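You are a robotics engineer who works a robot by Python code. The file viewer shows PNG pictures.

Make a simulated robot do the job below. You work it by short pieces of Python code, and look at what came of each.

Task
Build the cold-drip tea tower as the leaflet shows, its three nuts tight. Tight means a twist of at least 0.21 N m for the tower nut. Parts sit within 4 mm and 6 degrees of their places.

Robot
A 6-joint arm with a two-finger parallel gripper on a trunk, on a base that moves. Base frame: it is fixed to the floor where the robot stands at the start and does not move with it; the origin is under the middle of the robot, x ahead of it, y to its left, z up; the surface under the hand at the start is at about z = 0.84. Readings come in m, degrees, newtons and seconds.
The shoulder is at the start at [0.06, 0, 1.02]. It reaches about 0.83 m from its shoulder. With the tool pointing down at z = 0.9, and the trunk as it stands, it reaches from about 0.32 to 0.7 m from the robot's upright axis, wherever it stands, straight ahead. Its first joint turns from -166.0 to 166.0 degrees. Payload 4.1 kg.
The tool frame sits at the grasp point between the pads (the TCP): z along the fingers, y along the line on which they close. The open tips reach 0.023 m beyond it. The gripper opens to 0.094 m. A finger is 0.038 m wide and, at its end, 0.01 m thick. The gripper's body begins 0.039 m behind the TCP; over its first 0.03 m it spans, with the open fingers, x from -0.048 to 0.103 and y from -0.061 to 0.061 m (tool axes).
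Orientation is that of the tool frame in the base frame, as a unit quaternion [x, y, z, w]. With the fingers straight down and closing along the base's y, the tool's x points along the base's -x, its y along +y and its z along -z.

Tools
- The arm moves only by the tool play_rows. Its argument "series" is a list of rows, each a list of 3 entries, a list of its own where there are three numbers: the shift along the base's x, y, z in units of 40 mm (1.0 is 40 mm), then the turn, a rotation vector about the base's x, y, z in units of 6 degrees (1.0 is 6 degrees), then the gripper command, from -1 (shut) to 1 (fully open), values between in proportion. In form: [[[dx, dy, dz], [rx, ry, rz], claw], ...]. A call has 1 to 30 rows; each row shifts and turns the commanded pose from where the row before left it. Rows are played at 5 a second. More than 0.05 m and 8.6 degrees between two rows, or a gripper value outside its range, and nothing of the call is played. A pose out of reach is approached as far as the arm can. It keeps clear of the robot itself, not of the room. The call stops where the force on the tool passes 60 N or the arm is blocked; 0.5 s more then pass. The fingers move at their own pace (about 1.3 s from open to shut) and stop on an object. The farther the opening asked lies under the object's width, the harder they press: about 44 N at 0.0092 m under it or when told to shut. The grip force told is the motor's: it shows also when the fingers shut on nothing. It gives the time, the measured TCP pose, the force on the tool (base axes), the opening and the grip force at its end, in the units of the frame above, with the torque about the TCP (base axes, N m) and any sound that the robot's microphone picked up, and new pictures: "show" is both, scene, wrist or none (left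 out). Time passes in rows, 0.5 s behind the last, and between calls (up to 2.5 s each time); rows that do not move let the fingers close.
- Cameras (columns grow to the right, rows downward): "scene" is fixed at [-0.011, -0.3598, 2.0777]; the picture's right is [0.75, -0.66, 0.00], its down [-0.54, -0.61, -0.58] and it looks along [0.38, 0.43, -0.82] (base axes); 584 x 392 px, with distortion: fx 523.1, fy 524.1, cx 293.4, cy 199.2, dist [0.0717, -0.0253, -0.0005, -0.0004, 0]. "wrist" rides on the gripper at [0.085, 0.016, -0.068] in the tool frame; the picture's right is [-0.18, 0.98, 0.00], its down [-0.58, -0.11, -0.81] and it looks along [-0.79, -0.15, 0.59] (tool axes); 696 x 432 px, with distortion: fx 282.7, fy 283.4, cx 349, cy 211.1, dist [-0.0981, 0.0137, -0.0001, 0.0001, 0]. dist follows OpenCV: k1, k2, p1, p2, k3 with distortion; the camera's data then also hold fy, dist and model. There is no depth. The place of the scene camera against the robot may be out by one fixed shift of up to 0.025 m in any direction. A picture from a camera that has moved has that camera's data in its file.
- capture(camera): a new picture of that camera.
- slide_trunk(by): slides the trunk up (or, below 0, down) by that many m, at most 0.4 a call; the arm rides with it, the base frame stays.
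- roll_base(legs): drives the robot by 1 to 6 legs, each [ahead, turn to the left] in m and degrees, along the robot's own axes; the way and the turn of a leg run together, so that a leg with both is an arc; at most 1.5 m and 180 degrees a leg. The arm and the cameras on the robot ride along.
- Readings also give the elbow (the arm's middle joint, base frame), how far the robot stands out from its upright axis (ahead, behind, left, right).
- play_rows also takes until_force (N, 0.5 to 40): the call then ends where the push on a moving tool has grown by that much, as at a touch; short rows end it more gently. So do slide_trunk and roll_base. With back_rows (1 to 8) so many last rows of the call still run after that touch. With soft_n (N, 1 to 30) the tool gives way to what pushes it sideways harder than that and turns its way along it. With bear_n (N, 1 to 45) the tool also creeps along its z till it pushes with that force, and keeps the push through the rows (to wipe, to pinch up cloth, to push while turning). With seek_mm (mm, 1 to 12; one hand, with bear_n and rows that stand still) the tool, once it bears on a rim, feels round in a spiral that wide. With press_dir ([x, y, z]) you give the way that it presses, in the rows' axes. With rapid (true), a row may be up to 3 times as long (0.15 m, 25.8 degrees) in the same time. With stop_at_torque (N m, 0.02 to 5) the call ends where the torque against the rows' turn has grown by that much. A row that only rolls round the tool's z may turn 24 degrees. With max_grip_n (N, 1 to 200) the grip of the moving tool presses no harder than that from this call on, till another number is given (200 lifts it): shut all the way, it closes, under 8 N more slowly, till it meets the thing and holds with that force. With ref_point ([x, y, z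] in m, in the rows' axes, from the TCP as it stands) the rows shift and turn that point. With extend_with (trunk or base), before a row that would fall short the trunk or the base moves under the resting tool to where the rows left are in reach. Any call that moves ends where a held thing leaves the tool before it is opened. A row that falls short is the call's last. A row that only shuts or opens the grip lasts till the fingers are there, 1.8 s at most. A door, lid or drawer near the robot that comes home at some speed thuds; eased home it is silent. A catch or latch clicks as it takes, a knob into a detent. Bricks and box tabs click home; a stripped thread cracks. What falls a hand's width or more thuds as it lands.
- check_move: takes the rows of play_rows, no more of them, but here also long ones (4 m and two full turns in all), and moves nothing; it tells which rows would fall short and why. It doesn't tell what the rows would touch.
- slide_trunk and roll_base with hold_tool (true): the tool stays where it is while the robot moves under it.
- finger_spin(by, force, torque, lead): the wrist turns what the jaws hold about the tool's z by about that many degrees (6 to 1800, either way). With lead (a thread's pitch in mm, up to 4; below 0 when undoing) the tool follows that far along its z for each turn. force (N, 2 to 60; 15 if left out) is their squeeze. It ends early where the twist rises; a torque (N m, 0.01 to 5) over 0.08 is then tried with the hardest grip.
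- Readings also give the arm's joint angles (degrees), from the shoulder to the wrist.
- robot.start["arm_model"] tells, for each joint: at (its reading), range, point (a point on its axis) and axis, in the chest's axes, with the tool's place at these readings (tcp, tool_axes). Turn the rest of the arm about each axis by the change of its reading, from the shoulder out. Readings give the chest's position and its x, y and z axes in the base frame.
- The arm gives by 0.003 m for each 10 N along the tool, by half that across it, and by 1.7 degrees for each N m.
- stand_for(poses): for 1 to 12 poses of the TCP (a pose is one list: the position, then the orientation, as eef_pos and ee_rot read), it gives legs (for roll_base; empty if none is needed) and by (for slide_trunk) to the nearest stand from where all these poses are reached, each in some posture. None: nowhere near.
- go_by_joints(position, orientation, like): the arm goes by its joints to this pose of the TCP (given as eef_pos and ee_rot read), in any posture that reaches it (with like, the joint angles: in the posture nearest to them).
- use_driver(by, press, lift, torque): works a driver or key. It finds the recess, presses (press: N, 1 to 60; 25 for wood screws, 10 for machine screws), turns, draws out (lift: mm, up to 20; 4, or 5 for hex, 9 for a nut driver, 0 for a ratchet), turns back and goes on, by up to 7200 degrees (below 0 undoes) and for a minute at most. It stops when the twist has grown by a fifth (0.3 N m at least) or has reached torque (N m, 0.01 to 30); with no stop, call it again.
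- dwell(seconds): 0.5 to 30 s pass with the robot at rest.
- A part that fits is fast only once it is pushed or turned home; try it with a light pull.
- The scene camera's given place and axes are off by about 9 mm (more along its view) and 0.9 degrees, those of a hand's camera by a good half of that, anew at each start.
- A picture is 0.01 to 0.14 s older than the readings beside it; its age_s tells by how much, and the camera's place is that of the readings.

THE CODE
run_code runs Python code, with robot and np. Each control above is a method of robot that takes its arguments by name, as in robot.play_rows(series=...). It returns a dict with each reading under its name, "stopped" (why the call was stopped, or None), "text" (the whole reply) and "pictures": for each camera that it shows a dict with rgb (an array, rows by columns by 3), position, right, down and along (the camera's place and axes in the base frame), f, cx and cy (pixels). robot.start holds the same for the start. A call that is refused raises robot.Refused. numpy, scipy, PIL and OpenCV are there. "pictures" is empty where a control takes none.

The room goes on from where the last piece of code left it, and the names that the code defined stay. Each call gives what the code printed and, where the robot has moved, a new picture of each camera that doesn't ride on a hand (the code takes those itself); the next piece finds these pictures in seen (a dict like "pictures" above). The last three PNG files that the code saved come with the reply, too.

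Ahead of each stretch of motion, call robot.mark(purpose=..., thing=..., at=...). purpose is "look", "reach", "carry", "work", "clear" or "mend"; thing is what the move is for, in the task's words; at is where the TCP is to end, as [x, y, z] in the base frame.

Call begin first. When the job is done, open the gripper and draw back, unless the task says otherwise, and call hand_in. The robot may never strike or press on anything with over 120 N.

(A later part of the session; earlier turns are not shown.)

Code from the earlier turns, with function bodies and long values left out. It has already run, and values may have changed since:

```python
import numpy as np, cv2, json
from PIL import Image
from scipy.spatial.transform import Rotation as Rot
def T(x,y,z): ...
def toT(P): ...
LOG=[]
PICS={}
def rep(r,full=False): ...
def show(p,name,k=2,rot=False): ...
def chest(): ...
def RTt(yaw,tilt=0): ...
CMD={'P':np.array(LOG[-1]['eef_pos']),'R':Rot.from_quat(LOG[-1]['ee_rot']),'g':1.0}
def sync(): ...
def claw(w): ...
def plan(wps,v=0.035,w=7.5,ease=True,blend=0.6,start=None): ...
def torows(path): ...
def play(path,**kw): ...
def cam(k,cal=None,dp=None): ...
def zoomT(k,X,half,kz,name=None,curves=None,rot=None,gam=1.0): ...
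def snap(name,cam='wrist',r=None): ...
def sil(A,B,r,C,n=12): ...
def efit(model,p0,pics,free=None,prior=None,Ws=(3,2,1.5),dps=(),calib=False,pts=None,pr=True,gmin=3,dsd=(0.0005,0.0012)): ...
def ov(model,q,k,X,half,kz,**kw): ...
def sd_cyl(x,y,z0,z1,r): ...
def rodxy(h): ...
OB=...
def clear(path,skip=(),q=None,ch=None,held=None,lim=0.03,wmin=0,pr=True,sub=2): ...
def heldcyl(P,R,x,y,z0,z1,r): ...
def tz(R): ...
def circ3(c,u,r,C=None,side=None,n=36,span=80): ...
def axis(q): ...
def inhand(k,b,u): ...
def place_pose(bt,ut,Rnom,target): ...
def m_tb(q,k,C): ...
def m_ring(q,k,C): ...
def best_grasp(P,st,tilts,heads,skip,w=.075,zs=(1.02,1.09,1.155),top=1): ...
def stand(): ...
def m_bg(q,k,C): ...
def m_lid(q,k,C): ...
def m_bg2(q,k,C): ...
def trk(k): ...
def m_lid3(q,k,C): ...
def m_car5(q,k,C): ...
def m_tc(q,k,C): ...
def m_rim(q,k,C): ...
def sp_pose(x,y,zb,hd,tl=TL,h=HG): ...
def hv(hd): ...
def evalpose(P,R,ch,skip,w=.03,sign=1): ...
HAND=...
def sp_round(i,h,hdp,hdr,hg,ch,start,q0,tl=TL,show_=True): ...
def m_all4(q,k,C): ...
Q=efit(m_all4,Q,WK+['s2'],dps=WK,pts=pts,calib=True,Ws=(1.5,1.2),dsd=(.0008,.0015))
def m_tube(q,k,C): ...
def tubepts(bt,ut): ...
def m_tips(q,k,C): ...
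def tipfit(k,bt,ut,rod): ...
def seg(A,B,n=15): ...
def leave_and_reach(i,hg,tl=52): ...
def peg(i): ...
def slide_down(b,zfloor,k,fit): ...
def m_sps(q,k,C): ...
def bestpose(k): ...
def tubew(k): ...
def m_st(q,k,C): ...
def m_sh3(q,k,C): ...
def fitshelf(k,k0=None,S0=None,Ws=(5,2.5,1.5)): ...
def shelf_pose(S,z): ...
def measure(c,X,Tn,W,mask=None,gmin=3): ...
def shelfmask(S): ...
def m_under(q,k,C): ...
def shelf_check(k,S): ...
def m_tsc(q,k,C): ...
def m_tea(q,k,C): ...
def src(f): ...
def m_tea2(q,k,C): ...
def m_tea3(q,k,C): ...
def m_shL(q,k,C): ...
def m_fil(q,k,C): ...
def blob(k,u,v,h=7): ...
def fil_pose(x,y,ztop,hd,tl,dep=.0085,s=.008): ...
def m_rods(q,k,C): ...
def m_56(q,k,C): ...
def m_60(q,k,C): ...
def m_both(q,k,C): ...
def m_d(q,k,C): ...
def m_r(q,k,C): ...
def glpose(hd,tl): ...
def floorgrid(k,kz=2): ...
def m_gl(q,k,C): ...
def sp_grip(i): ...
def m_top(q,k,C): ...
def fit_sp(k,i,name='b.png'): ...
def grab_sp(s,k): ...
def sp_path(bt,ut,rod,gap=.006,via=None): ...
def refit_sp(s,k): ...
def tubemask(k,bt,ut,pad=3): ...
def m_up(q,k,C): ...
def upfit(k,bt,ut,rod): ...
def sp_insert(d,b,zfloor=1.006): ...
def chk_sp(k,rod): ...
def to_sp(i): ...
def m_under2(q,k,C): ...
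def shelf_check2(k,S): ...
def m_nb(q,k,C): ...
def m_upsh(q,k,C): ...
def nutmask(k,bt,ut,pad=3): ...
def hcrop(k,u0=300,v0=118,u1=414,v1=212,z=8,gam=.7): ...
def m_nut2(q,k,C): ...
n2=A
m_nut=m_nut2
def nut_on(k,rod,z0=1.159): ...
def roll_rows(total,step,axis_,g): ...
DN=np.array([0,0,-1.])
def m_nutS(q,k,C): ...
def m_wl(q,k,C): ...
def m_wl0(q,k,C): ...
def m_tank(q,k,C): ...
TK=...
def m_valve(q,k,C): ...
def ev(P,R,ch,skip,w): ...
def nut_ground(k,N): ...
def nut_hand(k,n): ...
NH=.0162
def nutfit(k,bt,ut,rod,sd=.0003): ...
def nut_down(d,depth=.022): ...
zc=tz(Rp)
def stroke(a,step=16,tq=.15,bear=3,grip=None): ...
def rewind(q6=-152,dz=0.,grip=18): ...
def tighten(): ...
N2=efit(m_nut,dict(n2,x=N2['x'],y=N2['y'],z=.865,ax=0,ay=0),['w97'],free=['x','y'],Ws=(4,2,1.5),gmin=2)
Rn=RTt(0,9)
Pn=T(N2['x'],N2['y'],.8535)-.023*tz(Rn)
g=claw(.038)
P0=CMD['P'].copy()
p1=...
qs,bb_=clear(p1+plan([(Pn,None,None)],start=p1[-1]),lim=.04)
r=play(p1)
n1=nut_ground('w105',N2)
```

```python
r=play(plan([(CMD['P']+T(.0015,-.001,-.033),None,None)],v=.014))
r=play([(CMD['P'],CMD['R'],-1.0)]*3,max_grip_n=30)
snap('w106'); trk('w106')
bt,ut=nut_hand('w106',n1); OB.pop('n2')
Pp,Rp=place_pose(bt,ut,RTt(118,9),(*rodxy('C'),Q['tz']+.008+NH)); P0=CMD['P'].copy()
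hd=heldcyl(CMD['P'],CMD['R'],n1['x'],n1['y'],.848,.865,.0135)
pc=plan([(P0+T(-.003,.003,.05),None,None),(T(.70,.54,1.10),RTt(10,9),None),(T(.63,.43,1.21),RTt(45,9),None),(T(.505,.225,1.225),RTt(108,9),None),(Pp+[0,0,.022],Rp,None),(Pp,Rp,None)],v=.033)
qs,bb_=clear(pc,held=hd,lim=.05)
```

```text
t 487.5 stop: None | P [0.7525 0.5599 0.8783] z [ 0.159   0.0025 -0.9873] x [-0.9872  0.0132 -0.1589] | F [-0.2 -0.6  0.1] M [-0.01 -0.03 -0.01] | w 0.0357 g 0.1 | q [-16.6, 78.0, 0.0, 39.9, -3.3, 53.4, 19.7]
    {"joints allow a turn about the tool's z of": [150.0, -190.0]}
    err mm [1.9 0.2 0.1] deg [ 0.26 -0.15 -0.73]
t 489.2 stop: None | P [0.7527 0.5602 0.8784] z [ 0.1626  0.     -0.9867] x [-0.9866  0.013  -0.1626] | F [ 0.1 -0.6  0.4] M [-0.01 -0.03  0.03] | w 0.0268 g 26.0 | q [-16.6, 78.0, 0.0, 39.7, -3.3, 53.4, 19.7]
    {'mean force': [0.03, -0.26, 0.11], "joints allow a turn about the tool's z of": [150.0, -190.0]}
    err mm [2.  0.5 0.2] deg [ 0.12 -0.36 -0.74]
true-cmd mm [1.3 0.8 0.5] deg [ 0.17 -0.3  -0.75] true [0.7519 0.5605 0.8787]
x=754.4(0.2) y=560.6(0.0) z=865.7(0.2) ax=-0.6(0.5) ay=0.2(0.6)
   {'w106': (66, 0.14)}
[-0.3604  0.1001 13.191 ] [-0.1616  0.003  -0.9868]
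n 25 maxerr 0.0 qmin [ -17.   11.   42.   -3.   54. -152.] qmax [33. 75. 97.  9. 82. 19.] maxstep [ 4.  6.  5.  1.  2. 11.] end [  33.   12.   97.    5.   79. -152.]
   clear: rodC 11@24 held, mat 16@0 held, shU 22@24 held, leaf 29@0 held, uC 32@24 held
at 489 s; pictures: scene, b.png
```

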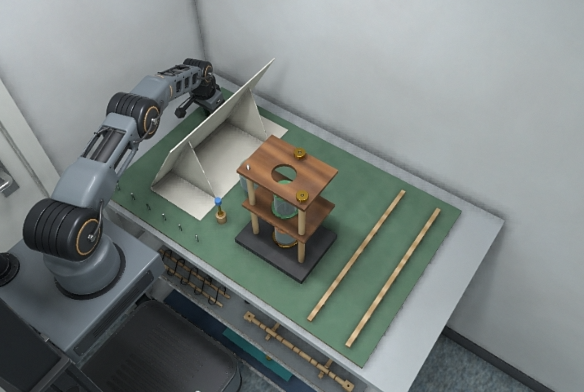

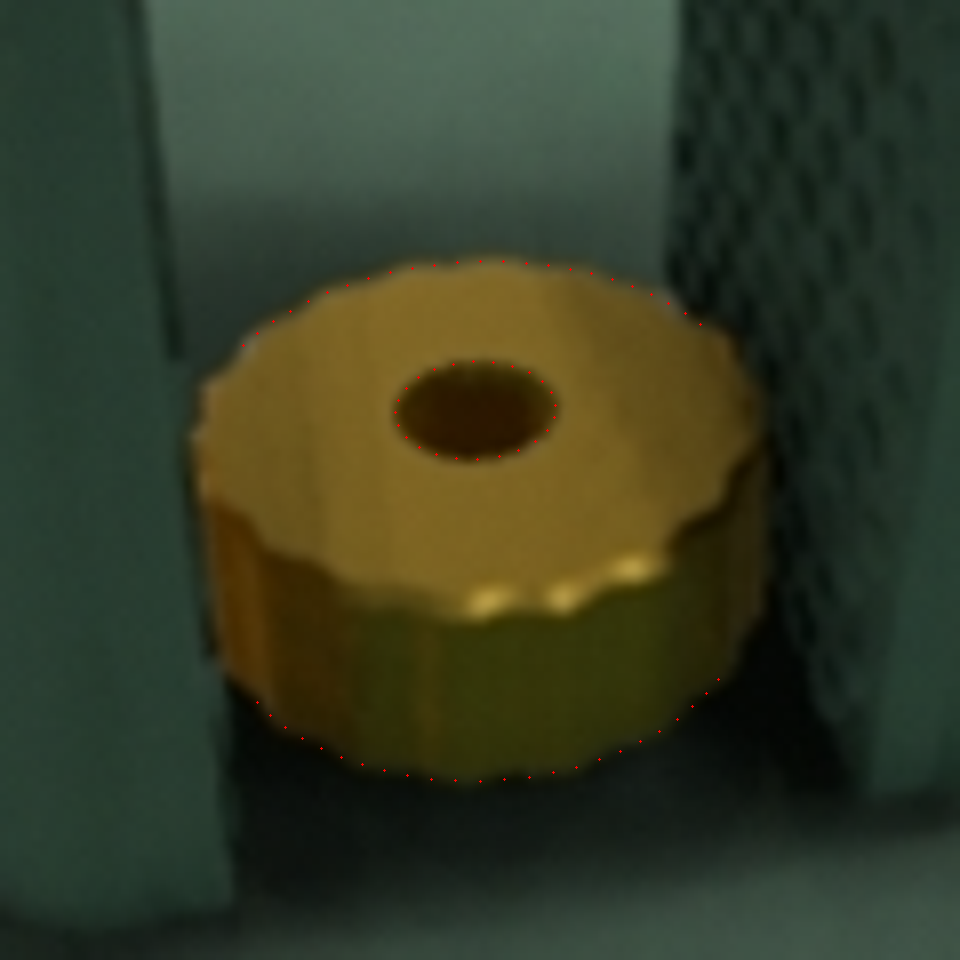

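```python
robot.mark(purpose='carry',thing='nut',at=(Pp-[0,0,.02]).tolist())
r=play(pc)
snap('w107'); snap('s107','scene'); NUTS='AB'
d,bot,s,bt2=nutfit('w107',bt,ut,'C')
```

```text
t 494.7 stop: None | P [0.4742 0.1667 1.1928] z [-0.0844  0.1444 -0.9859] x [ 0.4503 -0.8771 -0.167 ] | F [ 0.1 -0.8 -0.2] M [-0.   -0.01  0.  ] | w 0.0268 g 25.8 | q [33.0, 12.9, 0.0, 96.3, 4.4, 79.3, -150.9]
    {"joints allow a turn about the tool's z of": [320.0, -20.0]}
    err mm [-0.6 -0.7 -0.4] deg [ 0.12  0.45 -0.74]
sx=507.5(0.1) sy=94.6(0.3) sa=-1.7(0.2)
   {'w107': (46, 0.17)}
   dp w107 [ 1.04 -0.22  0.61] [ 0.    0.02 -0.04]
true-cmd mm [ 1.1 -1.5  0.4] deg [ 0.06  0.42 -0.76] true [0.4759 0.1659 1.1936]
score 65 in hand now [-0.8951 -0.0075 13.8652] [-0.158   0.014  -0.9873]
nut bottom [0.4742 0.1687 1.1638] axis [ 0.0074 -0.0011  1.    ] need mm [-0.6836  0.821 ] gap 7.8444056720103905
at 495 s; pictures: scene, a.png, b.png
```

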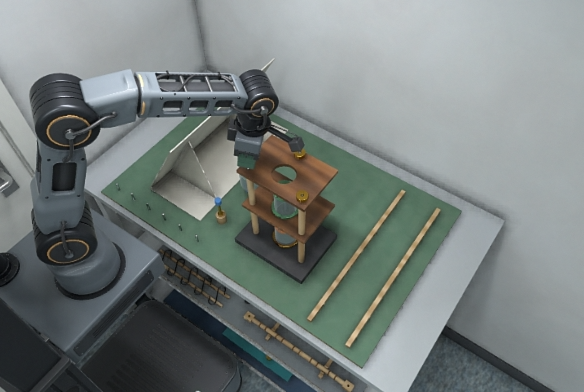

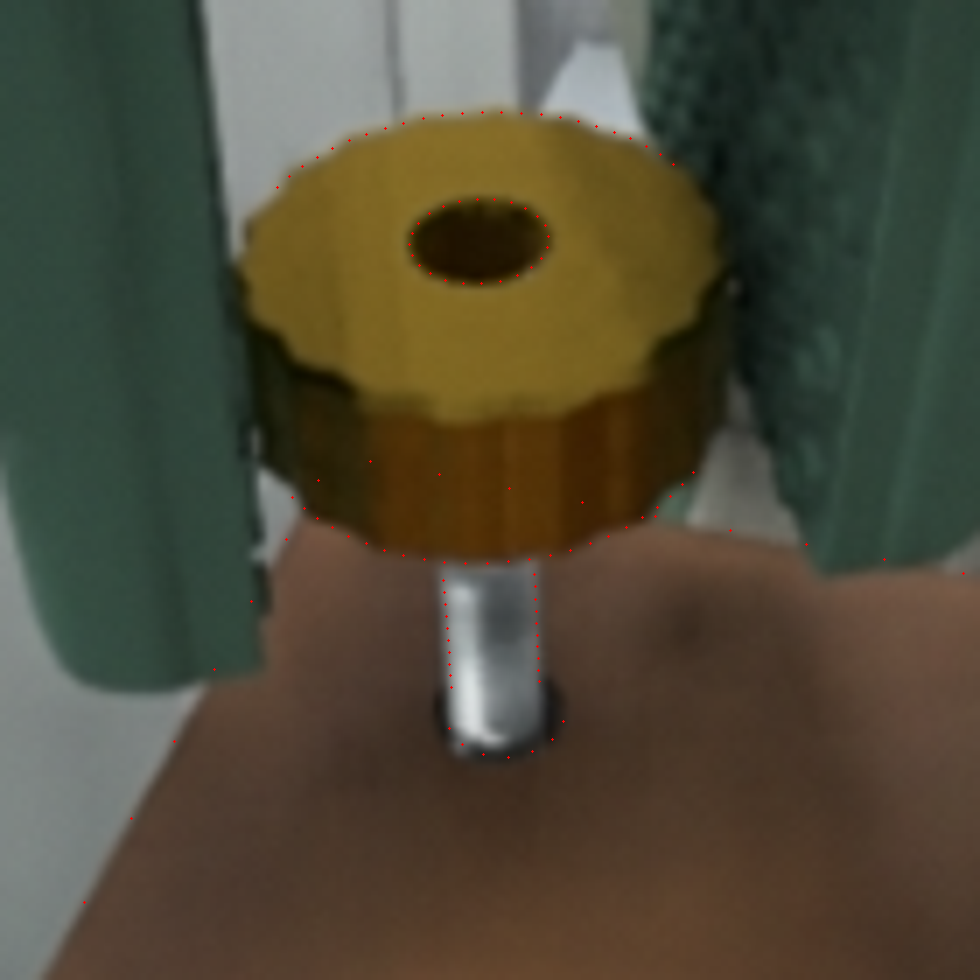

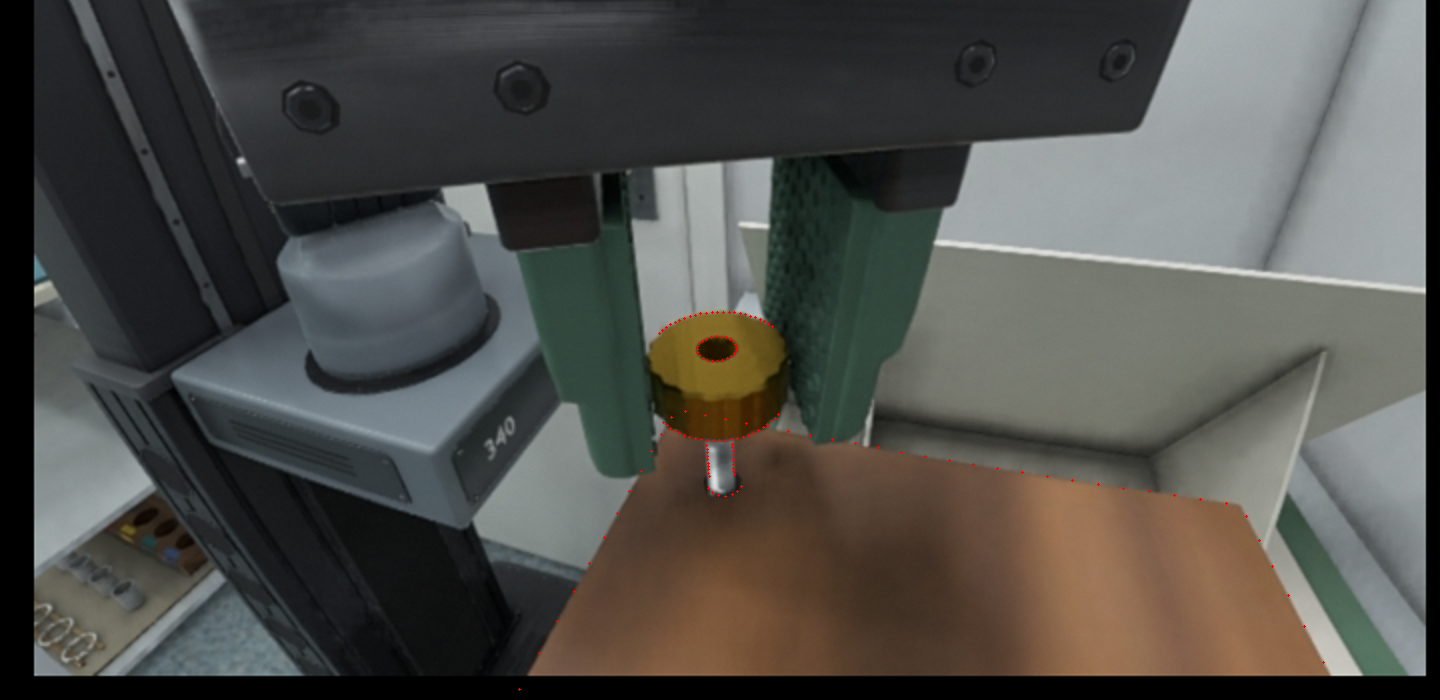

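```python
robot.mark(purpose='work',thing='nut',at=T(*rodxy('C'),1.168).tolist())
r=nut_down((-.0007,.001),.024)
snap('w108'); NUTS='ABC'; d,bot,s,bt2=nutfit('w108',bt,ut,'C')
```

```text
t 497.5 stop: stopped in row 11: the force on the tool changed by as much as was asked; the commanded pose now lies on the row's line, as far along as the tool got | P [0.4743 0.1688 1.1726] z [-0.0844  0.1444 -0.9859] x [ 0.4503 -0.8771 -0.167 ] | F [-0.4 -0.   0.3] M [-0.03 -0.02  0.  ] | w 0.0268 g 26.3 | q [32.9, 13.6, 0.0, 99.1, 4.5, 75.9, -151.0]
    {"joints allow a turn about the tool's z of": [320.0, -20.0], 'stopped in row 11': "the force on the tool changed by as much as was asked; the commanded pose now lies on the row's line, as far along as the tool got"}
    err mm [0. 0. 0.] deg [0. 0. 0.]
moved [-0.0005  0.0014 -0.0206]
sx=507.2(0.3) sy=94.3(0.3) sa=-1.7(0.2)
   {'w108': (26, 0.09)}
   dp w108 [-0.29 -0.52  1.  ] [ 0.01  0.02 -0.02]
true-cmd mm [ 0.2 -1.6  0.5] deg [-0.02  0.02 -0.03] true [0.4745 0.1672 1.1731]
score 64 in hand now [-0.5708  0.0257 13.6309] [-0.1646  0.0136 -0.9863]
nut bottom [0.4729 0.1697 1.1436] axis [ 0.0081 -0.0019  1.    ] need mm [ 0.615  -0.1766] gap -12.396084049221656
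at 497 s; pictures: scene, a.png, b.png
```

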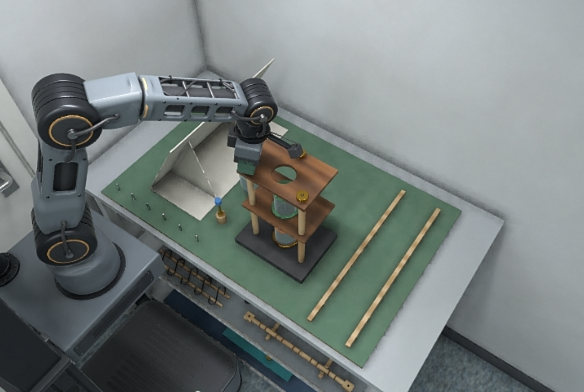

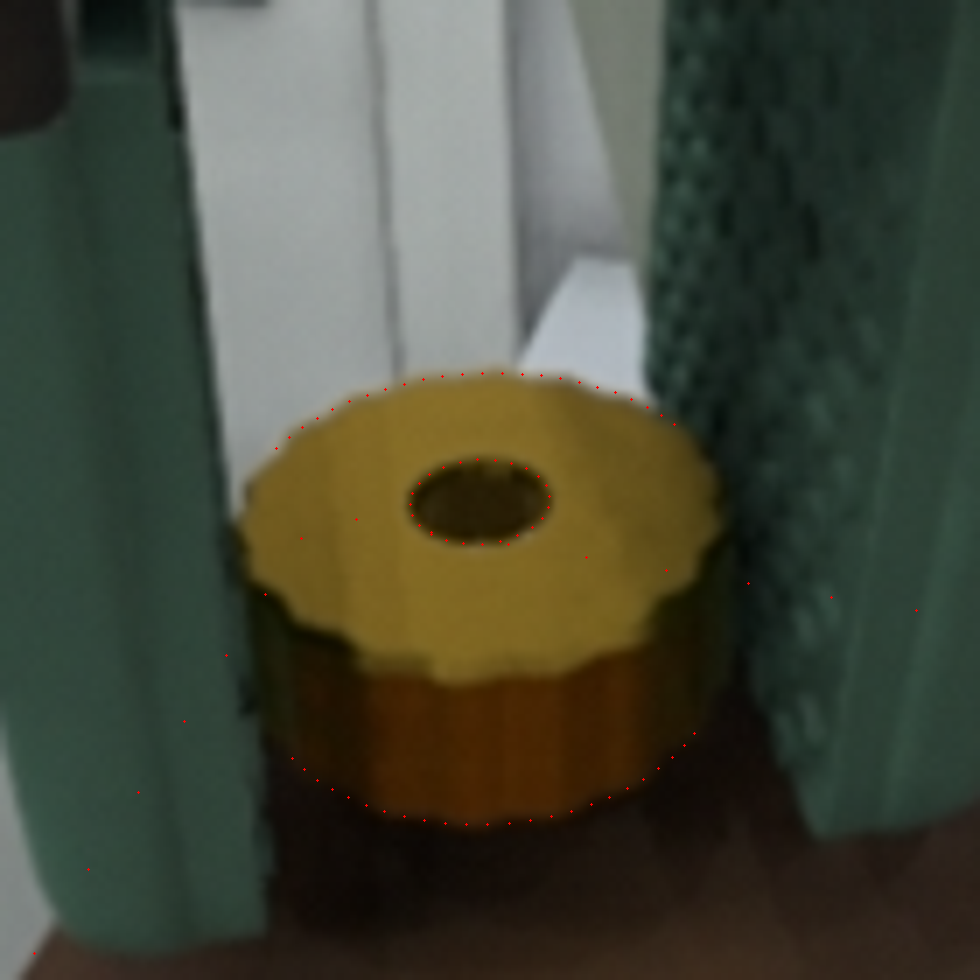

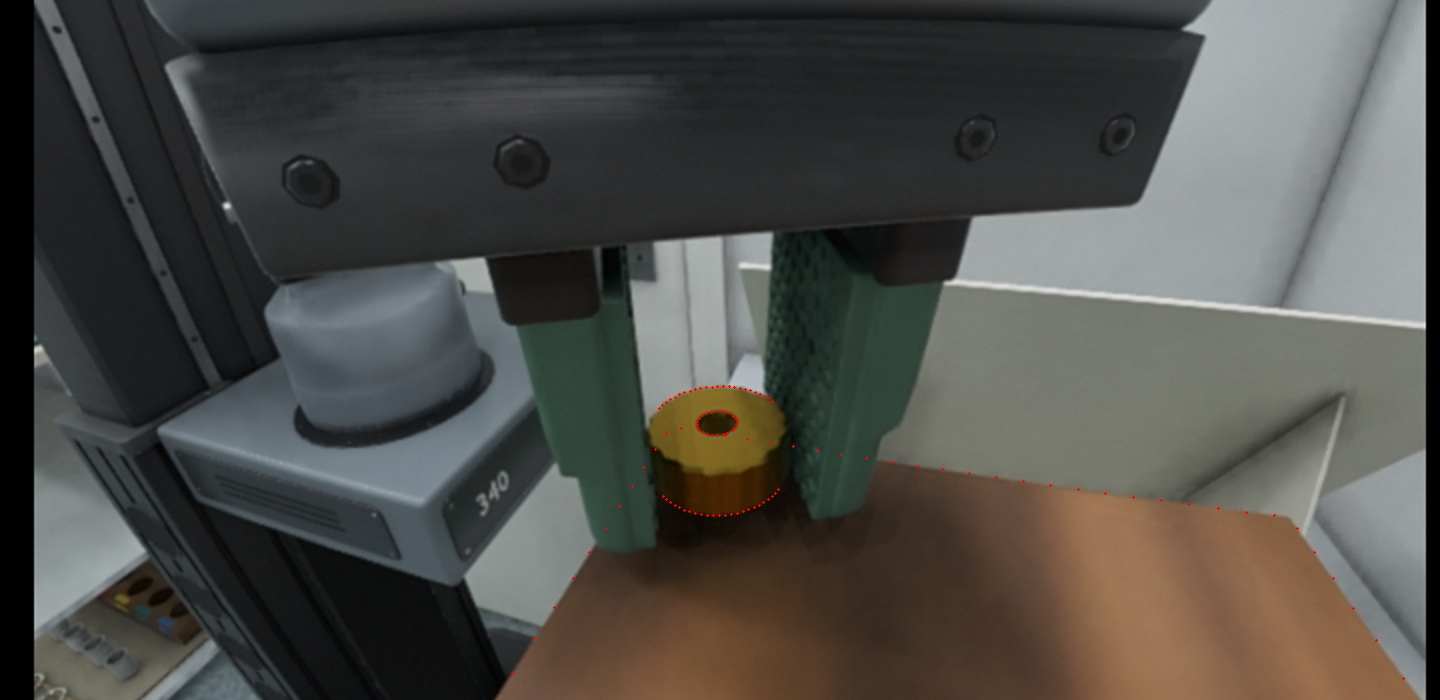

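```python
g=claw(.036); R1=Rot.align_vectors([DN],[tz(CMD['R'])])[0]*CMD['R']; P1=CMD['P']+T(-.0012,.0024,-.002)
r=play([(CMD['P'],CMD['R'],g)]+plan([(P1,R1,g)],w=4,start=(CMD['P'],CMD['R'],g)))
snap('w109'); n=nut_on('w109','C',1.160)
```

```text
t 499.2 stop: None | P [0.4729 0.1706 1.1709] z [ 0.0047 -0.0037 -1.    ] x [ 0.458  -0.8889  0.0055] | F [-0.9  0.5 -0.2] M [-0.01 -0.03 -0.01] | w 0.0358 g 0.0 | q [30.8, 8.5, 0.0, 105.6, 0.1, 65.6, -147.6]
    {"joints allow a turn about the tool's z of": [320.0, -20.0]}
    err mm [-0.1 -0.6  0.3] deg [-0.21 -0.27  0.04]
sx=507.2(0.3) sy=94.2(0.3) sa=-1.4(0.2)
   {'w109': (29, 0.15)}
   dp w109 [-0.44  0.09 -0.63] [ 0.02  0.02 -0.04]
true-cmd mm [-0.1 -0.4 -0.6] deg [-0.21 -0.22  0.04] true [0.473  0.1708 1.17  ]
x=473.3(0.1) y=170.8(0.1) z=1158.6(0.1)
   {'w109': (70, 0.22)}
nut top 1.1586240991550514 nut minus tcp mm [  0.2809  -0.002  -11.3533]
at 499 s; pictures: scene, a.png
```

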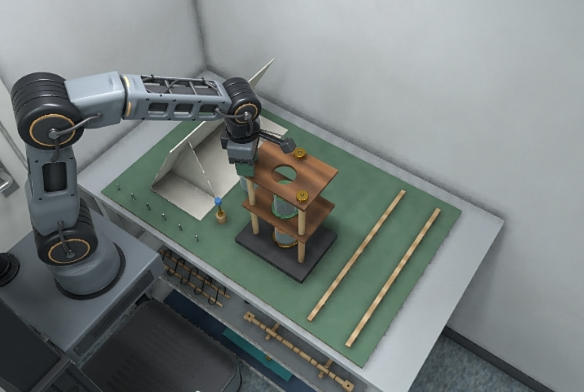

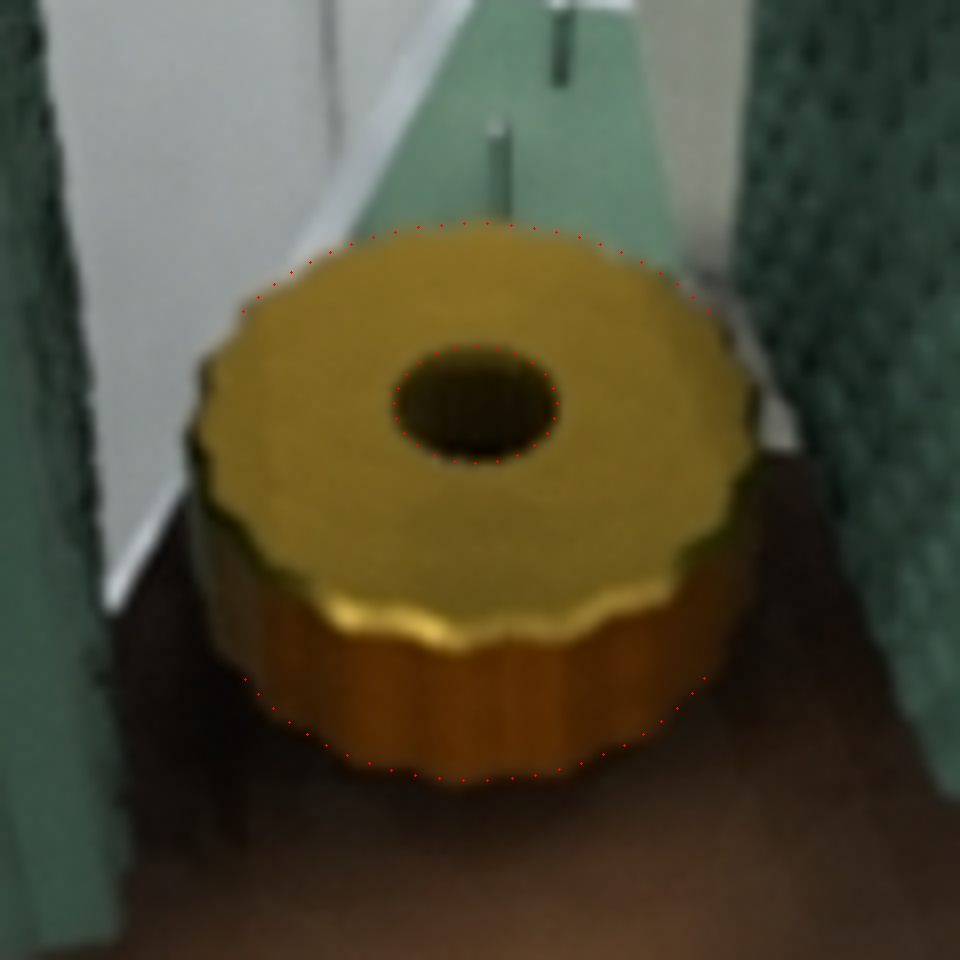

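```python
import inspect
zc=tz(CMD['R']); print(zc)
robot.mark(purpose='work',thing='tower nut',at=[float(v) for v in CMD['P']])
play([(CMD['P'],CMD['R'],-1.)],max_grip_n=20)
r=stroke(300)
if not r['stopped']:
    rewind(dz=.002,grip=20); r=stroke(305)
print(r['stopped'],toT(np.array(r['eef_pos'])))
```

```text
[ 0.  0. -1.]
t 500.2 stop: None | P [0.4732 0.1705 1.1708] z [ 0.0047 -0.0037 -1.    ] x [ 0.458  -0.8889  0.0055] | F [-0.  -0.1 -0.4] M [-0.01 -0.02 -0.02] | w 0.0271 g 19.1 | q [30.8, 8.4, 0.0, 105.6, 0.0, 65.6, -147.6]
    {'mean force': [0.27, -0.12, -0.12], "joints allow a turn about the tool's z of": [320.0, -20.0]}
    err mm [ 0.2 -0.7  0.2] deg [-0.21 -0.27  0.04]
t 504.7 stop: None | P [0.4727 0.1691 1.17  ] z [ 0.0023  0.0017 -1.    ] x [ 0.9988 -0.0479  0.0022] | F [-1.6 -2.3  2.8] M [0.01 0.04 0.05] | w 0.027 g 19.1 | q [30.8, 8.7, 0.0, 105.5, 0.0, 65.8, 152.5]
    {"joints allow a turn about the tool's z of": [20.0, -320.0]}
   turned 300.1 dz mm -0.8
t 510.0 stop: None | P [0.474  0.1702 1.1705] z [ 0.0005 -0.0028 -1.    ] x [ 0.532  -0.8468  0.0026] | F [-0.3  0.1  0.7] M [ 0.01 -0.01 -0.04] | w 0.0269 g 21.2 | q [30.7, 8.5, 0.0, 105.6, -0.2, 65.8, -152.2]
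    {"joints allow a turn about the tool's z of": [320.0, -20.0]}
t 514.6 stop: None | P [0.4738 0.1692 1.1683] z [ 0.0059 -0.0009 -1.    ] x [ 0.9985 -0.0539  0.006 ] | F [-1.8 -0.8  1.9] M [0.02 0.04 0.04] | w 0.0268 g 20.2 | q [30.9, 8.5, 0.0, 105.8, 0.0, 65.3, 152.8]
    {"joints allow a turn about the tool's z of": [20.0, -320.0]}
   turned 305.0 dz mm -2.2
None [0.4738 0.1692 1.1683]
at 515 s; pictures: scene
```

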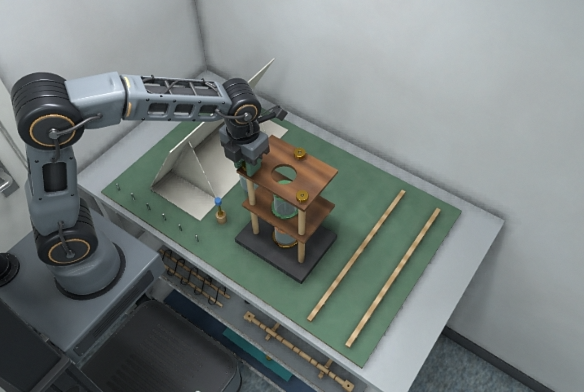

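```python
rewind(dz=.002,grip=20); r=stroke(305,step=12,tq=.12)
if not r['stopped']:
    rewind(dz=.002,grip=20); r=stroke(285,step=10,tq=.12)
print(r['stopped'],toT(np.array(r['eef_pos'])))
```

```text
t 520.0 stop: None | P [0.4736 0.17   1.1693] z [ 0.0032 -0.0023 -1.    ] x [ 0.525  -0.8511  0.0037] | F [-0.3 -0.3  0.6] M [ 0.02 -0.01 -0.01] | w 0.0255 g 17.3 | q [30.8, 8.5, 0.0, 105.7, 0.0, 65.6, -151.9]
    {"joints allow a turn about the tool's z of": [320.0, -20.0]}
t 525.8 stop: None | P [0.4726 0.1695 1.1689] z [ 0.002  -0.0003 -1.    ] x [ 0.9984 -0.0559  0.002 ] | F [-1.4 -1.   3.1] M [-0.   -0.01  0.03] | w 0.0253 g 21.4 | q [30.9, 8.7, 0.0, 105.7, 0.0, 65.5, 152.9]
    {"joints allow a turn about the tool's z of": [20.0, -320.0]}
   turned 304.8 dz mm -0.4
t 531.2 stop: None | P [0.4718 0.1704 1.1695] z [ 0.0012  0.0016 -1.    ] x [ 0.5251 -0.8511 -0.0008] | F [-0.2 -0.8 -0.4] M [0.   0.01 0.01] | w 0.0264 g 20.8 | q [30.8, 8.6, 0.0, 105.7, 0.1, 65.6, -152.0]
    {"joints allow a turn about the tool's z of": [320.0, -20.0]}
t 535.6 stop: stopped in row 19: the torque grew by the amount asked; the commanded pose is now the measured one | P [0.4738 0.1694 1.1682] z [-0.0028 -0.0006 -1.    ] x [-0.641   0.7675  0.0013] | F [-1.1 -0.3  1.2] M [ 0.02  0.01 -0.13] | w 0.0254 g 17.3 | q [30.8, 8.8, 0.0, 105.6, -0.1, 65.7, 20.0]
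    {"joints allow a turn about the tool's z of": [150.0, -190.0], 'stopped in row 19': 'the torque grew by the amount asked; the commanded pose is now the measured one'}
   turned 172.0 dz mm -1.3
stopped in row 19: the torque grew by the amount asked; the commanded pose is now the measured one [0.4738 0.1694 1.1682]
at 536 s; pictures: scene
```

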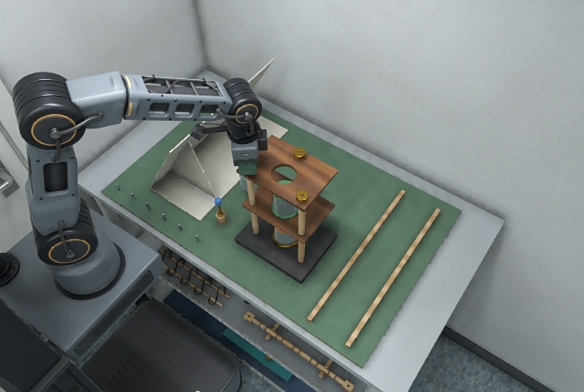

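```python
r=tighten()
```

```text
t 540.9 stop: stopped in row 13: the torque grew by the amount asked; the commanded pose is now the measured one | P [0.474  0.1694 1.1681] z [-0.0028 -0.0002 -1.    ] x [-0.3375  0.9413  0.0008] | F [0.4 0.6 0. ] M [-0.06  0.   -0.23] | w 0.0249 g 42.2 | q [30.8, 8.9, 0.0, 105.5, 0.0, 65.8, 40.0]
    {"joints allow a turn about the tool's z of": [130.0, -210.0], 'stopped in row 13': 'the torque grew by the amount asked; the commanded pose is now the measured one'}
   turned 20.0
at 541 s; pictures: scene
```

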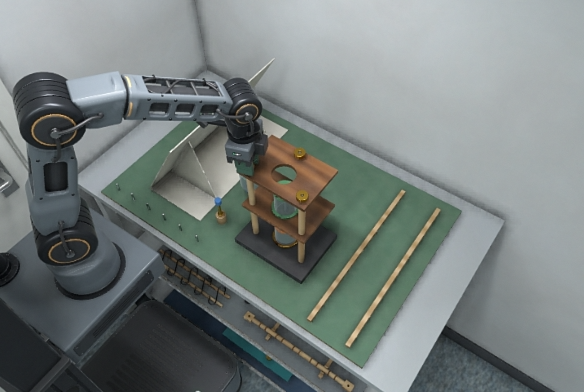

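```python
r=rep(robot.play_rows(series=[[[0,0,0],(zc*1/6).tolist(),-1.]]*3+[[[0,0,0],[0,0,0],-1.]]*2,stop_at_torque=.25)); sync(); CMD['g']=-1.
k='w110'; snap(k); nut_on(k,'C',1.157)
```

```text
t 541.9 stop: stopped in row 3: the torque grew by the amount asked; the commanded pose is now the measured one | P [0.474  0.1694 1.1681] z [-0.0015  0.0013 -1.    ] x [-0.3291  0.9443  0.0018] | F [-0.4 -0.4  0.2] M [ 0.13  0.04 -0.19] | w 0.0249 g 42.1 | q [30.8, 8.9, 0.0, 105.5, 0.0, 65.8, 40.5]
    {"joints allow a turn about the tool's z of": [130.0, -210.0], 'stopped in row 3': 'the torque grew by the amount asked; the commanded pose is now the measured one'}
sx=507.3(0.3) sy=94.2(0.3) sa=-1.3(0.1)
   {'w110': (48, 0.11)}
   dp w110 [-0.64  0.05  0.55] [-0.02 -0.   -0.05]
true-cmd mm [-0.8  0.3  0.3] deg [-0.01  0.05 -0.07] true [0.4732 0.1697 1.1684]
x=473.4(0.0) y=169.0(0.2) z=1156.7(0.2)
   {'w110': (63, 0.2)}
nut top 1.1567218575713647 nut minus tcp mm [  0.2763  -0.6832 -11.7066]
at 542 s; pictures: scene, a.png
```

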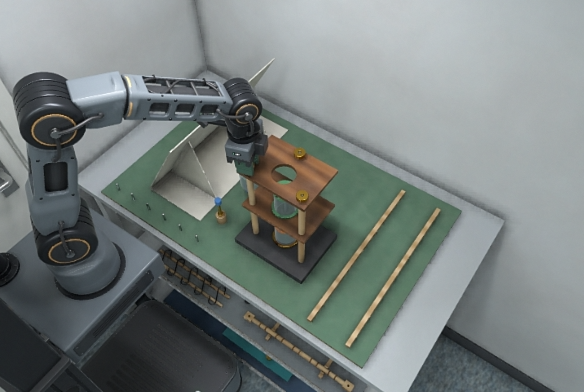

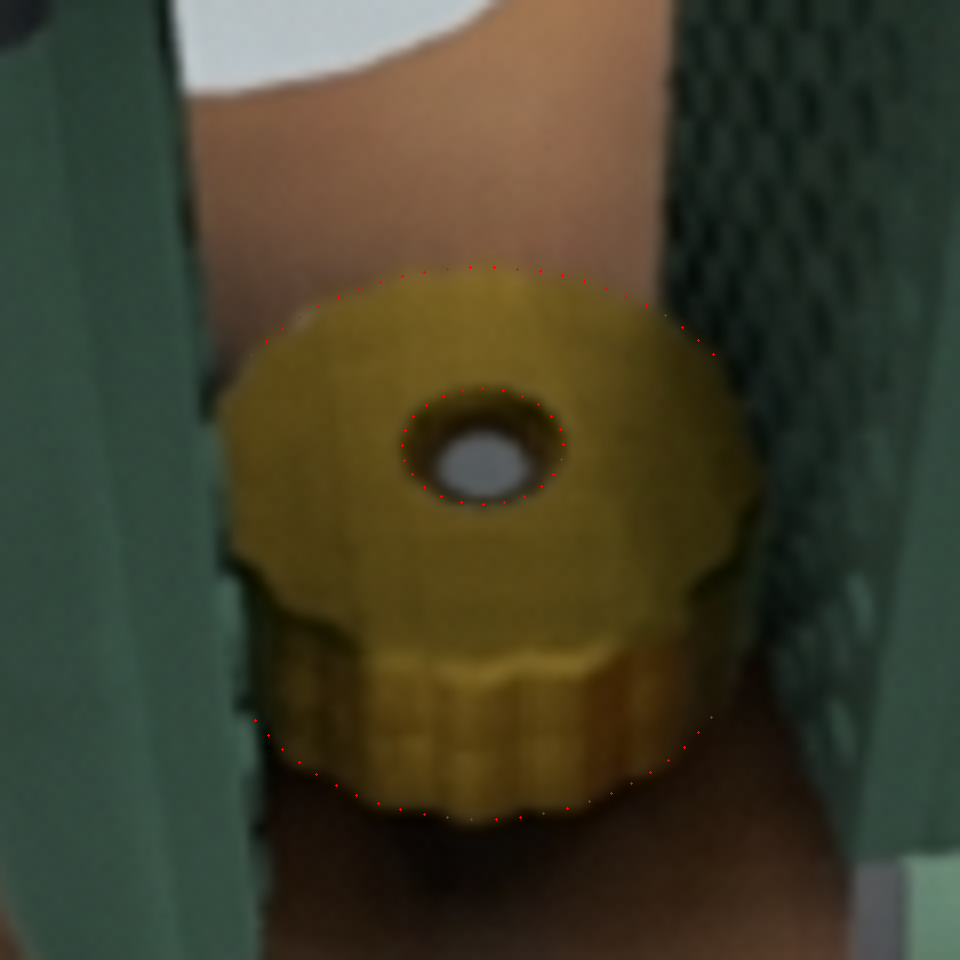

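```python
r=rep(robot.play_rows(series=[[[0,0,0],(zc*1/6).tolist(),-1.]]*2+[[[0,0,0],[0,0,0],-1.]]*2,stop_at_torque=.55)); sync(); CMD['g']=-1.
print(r['text'])
```

```text
t 543.1 stop: None | P [0.474  0.1694 1.1681] z [-0.0029  0.0027 -1.    ] x [-0.3096  0.9509  0.0035] | F [ 1.2 -0.4  0.6] M [0.11 0.09 0.35] | w 0.0249 g 42.1 | q [30.8, 8.8, 0.0, 105.5, 0.0, 65.7, 41.6]
    {'mean force': [-0.29, -0.49, 0.48], "joints allow a turn about the tool's z of": [130.0, -210.0]}
t: 543.1
eef_pos: [0.4223, 0.2739, 1.1681]
ee_rot: [0.49, 0.872, 0.0, -0.002]
ft_force: [1.3, -0.1, 0.6]
mean force: [-0.29, -0.49, 0.48]
moment: [0.09, 0.11, 0.35]
gripper_width: 0.0249
grip_force: 42.1
joint angles: [30.8, 8.8, 0.0, 105.5, 0.0, 65.7, 41.6]
elbow: [0.1132, 0.3663, 1.45]
joints allow a turn about the tool's z of: [130.0, -210.0]
trunk travel left (down, up): [-0.579, 0.011]
robot x, y, heading: [-0.0227, 0.3788, 14.1]
stands out: [0.462, 0.264, 0.298, 0.268]
chest position: [-0.0239, 0.3781, 1.1476]
chest axes: [[0.971, 0.2389, 0.0], [-0.2389, 0.971, 0.0], [0.0, 0.0, 1.0]]
at 543 s; pictures: scene
```

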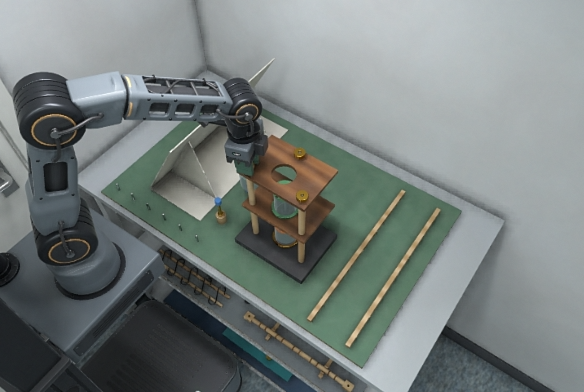

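```python
print(TK); print(list(OB)); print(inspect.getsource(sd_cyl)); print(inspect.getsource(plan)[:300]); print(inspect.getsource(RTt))
OB['nutC']=(lambda X:sd_cyl(X,0.4735,0.1695,1.1408,1.157,0.0137)) if False else OB.get('nutC',OB['nutB'])
import re
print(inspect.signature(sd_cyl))
ch=chest()
for h in (-70,-55,-45,-30,-15,0,15):
    print(h, ev(T(TK['x'],TK['y'],0.938),RTt(h,0),ch,('tank',),.094), '|', ev(T(.5074,.0942,1.27),RTt(h,0),ch,('tank',),.094))
```

```text
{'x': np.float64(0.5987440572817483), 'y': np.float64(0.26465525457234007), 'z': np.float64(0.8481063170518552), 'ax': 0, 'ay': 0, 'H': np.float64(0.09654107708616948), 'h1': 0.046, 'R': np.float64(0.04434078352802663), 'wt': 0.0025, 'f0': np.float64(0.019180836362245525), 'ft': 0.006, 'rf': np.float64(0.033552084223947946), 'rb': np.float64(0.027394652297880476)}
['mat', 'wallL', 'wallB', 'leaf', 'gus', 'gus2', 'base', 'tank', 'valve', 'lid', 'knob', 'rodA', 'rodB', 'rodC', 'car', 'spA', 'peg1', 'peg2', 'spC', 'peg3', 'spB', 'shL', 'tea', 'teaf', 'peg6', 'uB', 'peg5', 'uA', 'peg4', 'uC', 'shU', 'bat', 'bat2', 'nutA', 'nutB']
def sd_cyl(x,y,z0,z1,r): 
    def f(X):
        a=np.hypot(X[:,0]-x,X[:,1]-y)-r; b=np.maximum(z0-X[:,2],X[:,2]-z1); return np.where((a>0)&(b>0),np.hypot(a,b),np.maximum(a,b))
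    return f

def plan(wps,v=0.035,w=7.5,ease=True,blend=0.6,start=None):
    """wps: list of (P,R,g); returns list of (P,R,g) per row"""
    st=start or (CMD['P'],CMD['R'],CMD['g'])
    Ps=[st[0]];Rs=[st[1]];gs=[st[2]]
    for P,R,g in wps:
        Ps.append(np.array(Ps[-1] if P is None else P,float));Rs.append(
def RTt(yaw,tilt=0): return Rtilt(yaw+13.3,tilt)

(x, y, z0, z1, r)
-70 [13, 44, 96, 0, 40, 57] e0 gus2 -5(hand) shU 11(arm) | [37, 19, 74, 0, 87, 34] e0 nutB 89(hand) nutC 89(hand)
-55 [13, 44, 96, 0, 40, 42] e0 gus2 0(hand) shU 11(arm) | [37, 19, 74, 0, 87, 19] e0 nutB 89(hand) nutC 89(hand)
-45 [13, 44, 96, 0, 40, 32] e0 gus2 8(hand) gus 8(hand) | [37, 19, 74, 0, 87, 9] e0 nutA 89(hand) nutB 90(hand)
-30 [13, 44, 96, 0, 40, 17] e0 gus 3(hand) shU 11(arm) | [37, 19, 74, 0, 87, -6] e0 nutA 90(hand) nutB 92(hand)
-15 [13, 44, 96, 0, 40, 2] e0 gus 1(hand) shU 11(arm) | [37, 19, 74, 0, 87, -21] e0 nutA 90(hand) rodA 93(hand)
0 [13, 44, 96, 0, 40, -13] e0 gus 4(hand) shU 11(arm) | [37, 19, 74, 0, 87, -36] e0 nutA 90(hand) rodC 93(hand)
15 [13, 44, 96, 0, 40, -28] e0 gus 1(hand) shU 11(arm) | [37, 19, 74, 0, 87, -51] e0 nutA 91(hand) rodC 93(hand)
at 543 s; pictures: none, as the robot has not moved
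```

```python
OB['nutC']=sd_cyl(.4735,.1695,1.1408,1.157,.0137)
print(HAND.min(0),HAND.max(0),len(HAND))
P0=CMD['P'].copy(); R0=CMD['R']
tk=np.array([TK['x'],TK['y']])
for h in (-30,0):
    Rg=RTt(h,0)
    wps=[(P0+[0,0,.045],R0,claw(.045)),(T(.52,.275,1.21),RTt((h-72)/2-10,0),claw(.06)),(T(tk[0]-.03,tk[1]+.015,1.10),Rg,.8),(T(tk[0],tk[1],1.02),Rg,1.),(T(tk[0],tk[1],.985),Rg,1.)]
    path=plan(wps,start=(P0,R0,claw(.038))); print(h,len(path)); clear(path,skip=('nutC','rodC'),lim=.05)
zoomT('s107' if 's107' in PICS else list(PICS)[-1],(0.6,0.3,0.95),110,5,name='a.png') if False else None
snap('s111','scene'); p=PICS['s111']; Image.fromarray(p['rgb']).crop((130,60,370,290)).resize((960,920),Image.BICUBIC).save('a.png')
```

```text
[-0.048 -0.049 -0.16 ] [ 0.1156  0.049  -0.039 ] 1156
-30 14
n 14 maxerr 0.0 qmin [13.  6. 96. -0. 46. 17.] qmax [ 31.  38. 104.   0.  73.  46.] maxstep [5. 5. 3. 0. 4. 7.] end [13. 38. 96. -0. 46. 17.]
   clear: shL 13@13 finger, shU 14@13 arm, gus 14@13 finger, leaf 14@11 hand, tank 18@13 finger, gus2 31@13 hand, uC 33@0 finger
0 16
n 16 maxerr 0.0 qmin [ 13.   6.  96.  -0.  46. -13.] qmax [ 31.  38. 103.   0.  73.  42.] maxstep [5. 5. 3. 0. 4. 7.] end [ 13.  38.  96.  -0.  46. -13.]
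   clear: shU 14@15 arm, shL 14@15 finger, gus 15@15 finger, tank 18@15 finger, leaf 29@11 finger, uC 33@0 finger, gus2 44@13 finger
at 543 s; pictures: a.png
```

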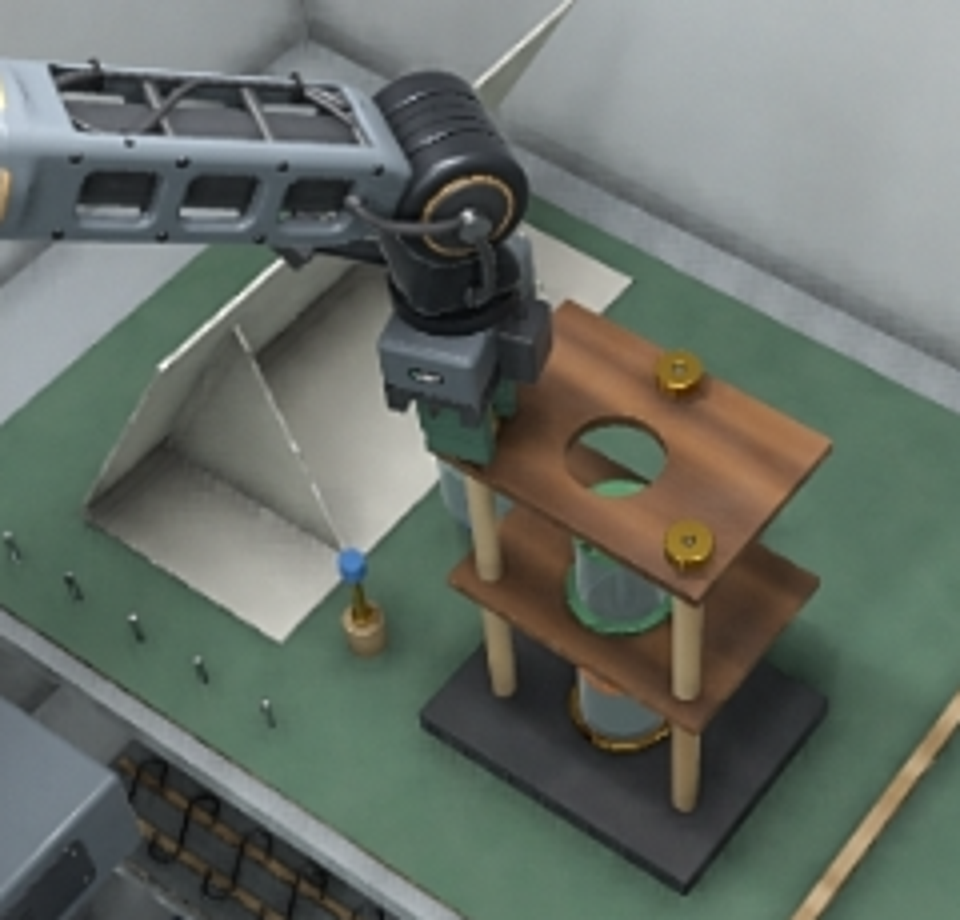

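```python
robot.mark(purpose='clear',thing='tower nut',at=[float(v) for v in P0+[0,0,.045]])
play([(P0,R0,claw(.038))])
Rg=RTt(0,0); Pa=T(tk[0],tk[1],.982)
wps=[(P0+[0,0,.045],R0,claw(.045)),(T(.52,.275,1.21),RTt(-46,0),claw(.06)),(T(tk[0]-.03,tk[1]+.015,1.10),Rg,.8),(T(tk[0],tk[1],1.02),Rg,1.),(Pa,Rg,1.)]
path=plan(wps); clear(path,skip=('nutC','rodC'),lim=.03)
robot.mark(purpose='reach',thing='tank',at=[float(v) for v in Pa])
play(path,max_grip_n=32)
snap('w112'); show(PICS['w112'],'a.png',2,True)
```

```text
t 543.9 stop: None | P [0.4739 0.1694 1.168 ] z [-0.0001  0.0028 -1.    ] x [-0.3001  0.9539  0.0027] | F [-0.5 -0.2  0.2] M [ 0.02 -0.   -0.01] | w 0.0377 g 0.0 | q [30.8, 8.8, 0.0, 105.6, 0.0, 65.7, 42.2]
    {'mean force': [0.23, 0.03, -0.08], "joints allow a turn about the tool's z of": [130.0, -210.0]}
    err mm [-0.1  0.  -0.1] deg [ 0.01 -0.16 -0.57]
n 16 maxerr 0.0 qmin [ 13.   6.  96.  -0.  45. -13.] qmax [ 31.  38. 103.   0.  73.  42.] maxstep [5. 5. 3. 0. 4. 7.] end [ 13.  38.  96.  -0.  45. -13.]
   clear: gus 12@15 finger, shU 12@15 arm, shL 14@15 finger, tank 15@15 finger, leaf 29@11 finger
t 547.5 stop: None | P [0.5989 0.2646 0.9818] z [-0.0005 -0.004  -1.    ] x [-0.9999  0.0157  0.0004] | F [0.1 0.2 0.6] M [-0.02  0.   -0.03] | w 0.0925 g 0.1 | q [13.4, 38.6, 0.0, 96.2, -0.2, 45.2, -12.0]
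    {"joints allow a turn about the tool's z of": [180.0, -160.0]}
    err mm [ 0.2 -0.  -0.2] deg [-0.23  0.03 -0.9 ]
at 548 s; pictures: scene, a.png
```

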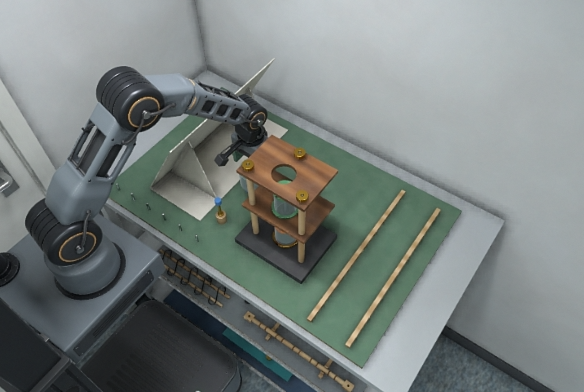

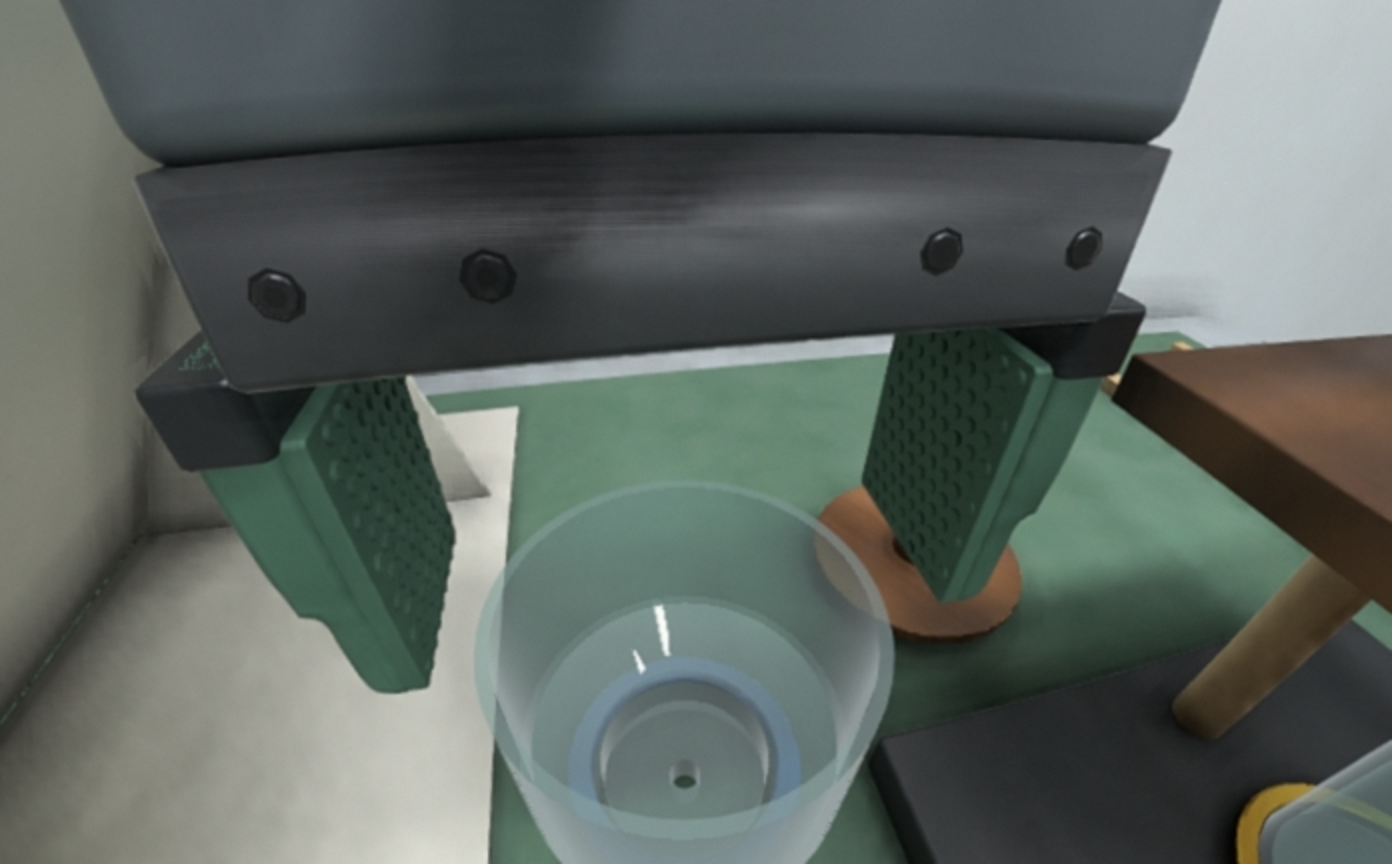

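```python
def m_rim(q,k,C):
    b=np.array([q['x'],q['y'],q['z']]); u=axis(q); P=lambda h:b+h*u
    return [circ3(P(q['H']),u,q['R'],C,'far',span=100,n=70),circ3(P(q['H']),u,q['R']-q['wt'],C,'near',span=55,n=30),circ3(P(q['f0']+q['ft']),u,q['rf'],C,'far',span=70,n=30)]+sil(P(q['h1']+.004),P(q['H']-.015),q['R'],C,10)
k='w112'; trk(k)
t1=efit(m_rim,TK,[k],free=['x','y','wt','ft'],Ws=(5,3,1.5),gmin=2)
t2=efit(m_rim,t1,[k],free=['x','y','R','H','wt','ft'],Ws=(3,1.5),gmin=2)
Pt,Rt=cam(k)['tool']
for t in (t1,t2): print('rim centre in tool mm',Rt.T@(T(t['x'],t['y'],t['z']+t['H'])-Pt)*1000)
ov(m_rim,t1,k,(TK['x'],TK['y'],.93),130,5,name='a.png'); print(robot.dwell.__doc__ if hasattr(robot.dwell,'__doc__') else '', LOG[-1]['gripper_width'])
```

```text
true-cmd mm [ 0.1  0.1 -0.2] deg [-0.16  0.08 -0.82] true [0.5989 0.2647 0.9818]
x=598.5(0.0) y=264.5(0.0) wt=3.1(0.1) ft=9.2(0.3)
   {'w112': (65, 0.19)}
x=596.6(1.7) y=264.9(0.3) R=43.2(1.0) H=100.4(2.3) wt=2.8(0.1) ft=12.0(2.4)
   {'w112': (85, 0.11)}
rim centre in tool mm [ 0.2617 -0.0889 37.196 ]
rim centre in tool mm [ 2.247   0.24   33.3531]
None 0.0925
at 548 s; pictures: a.png
```

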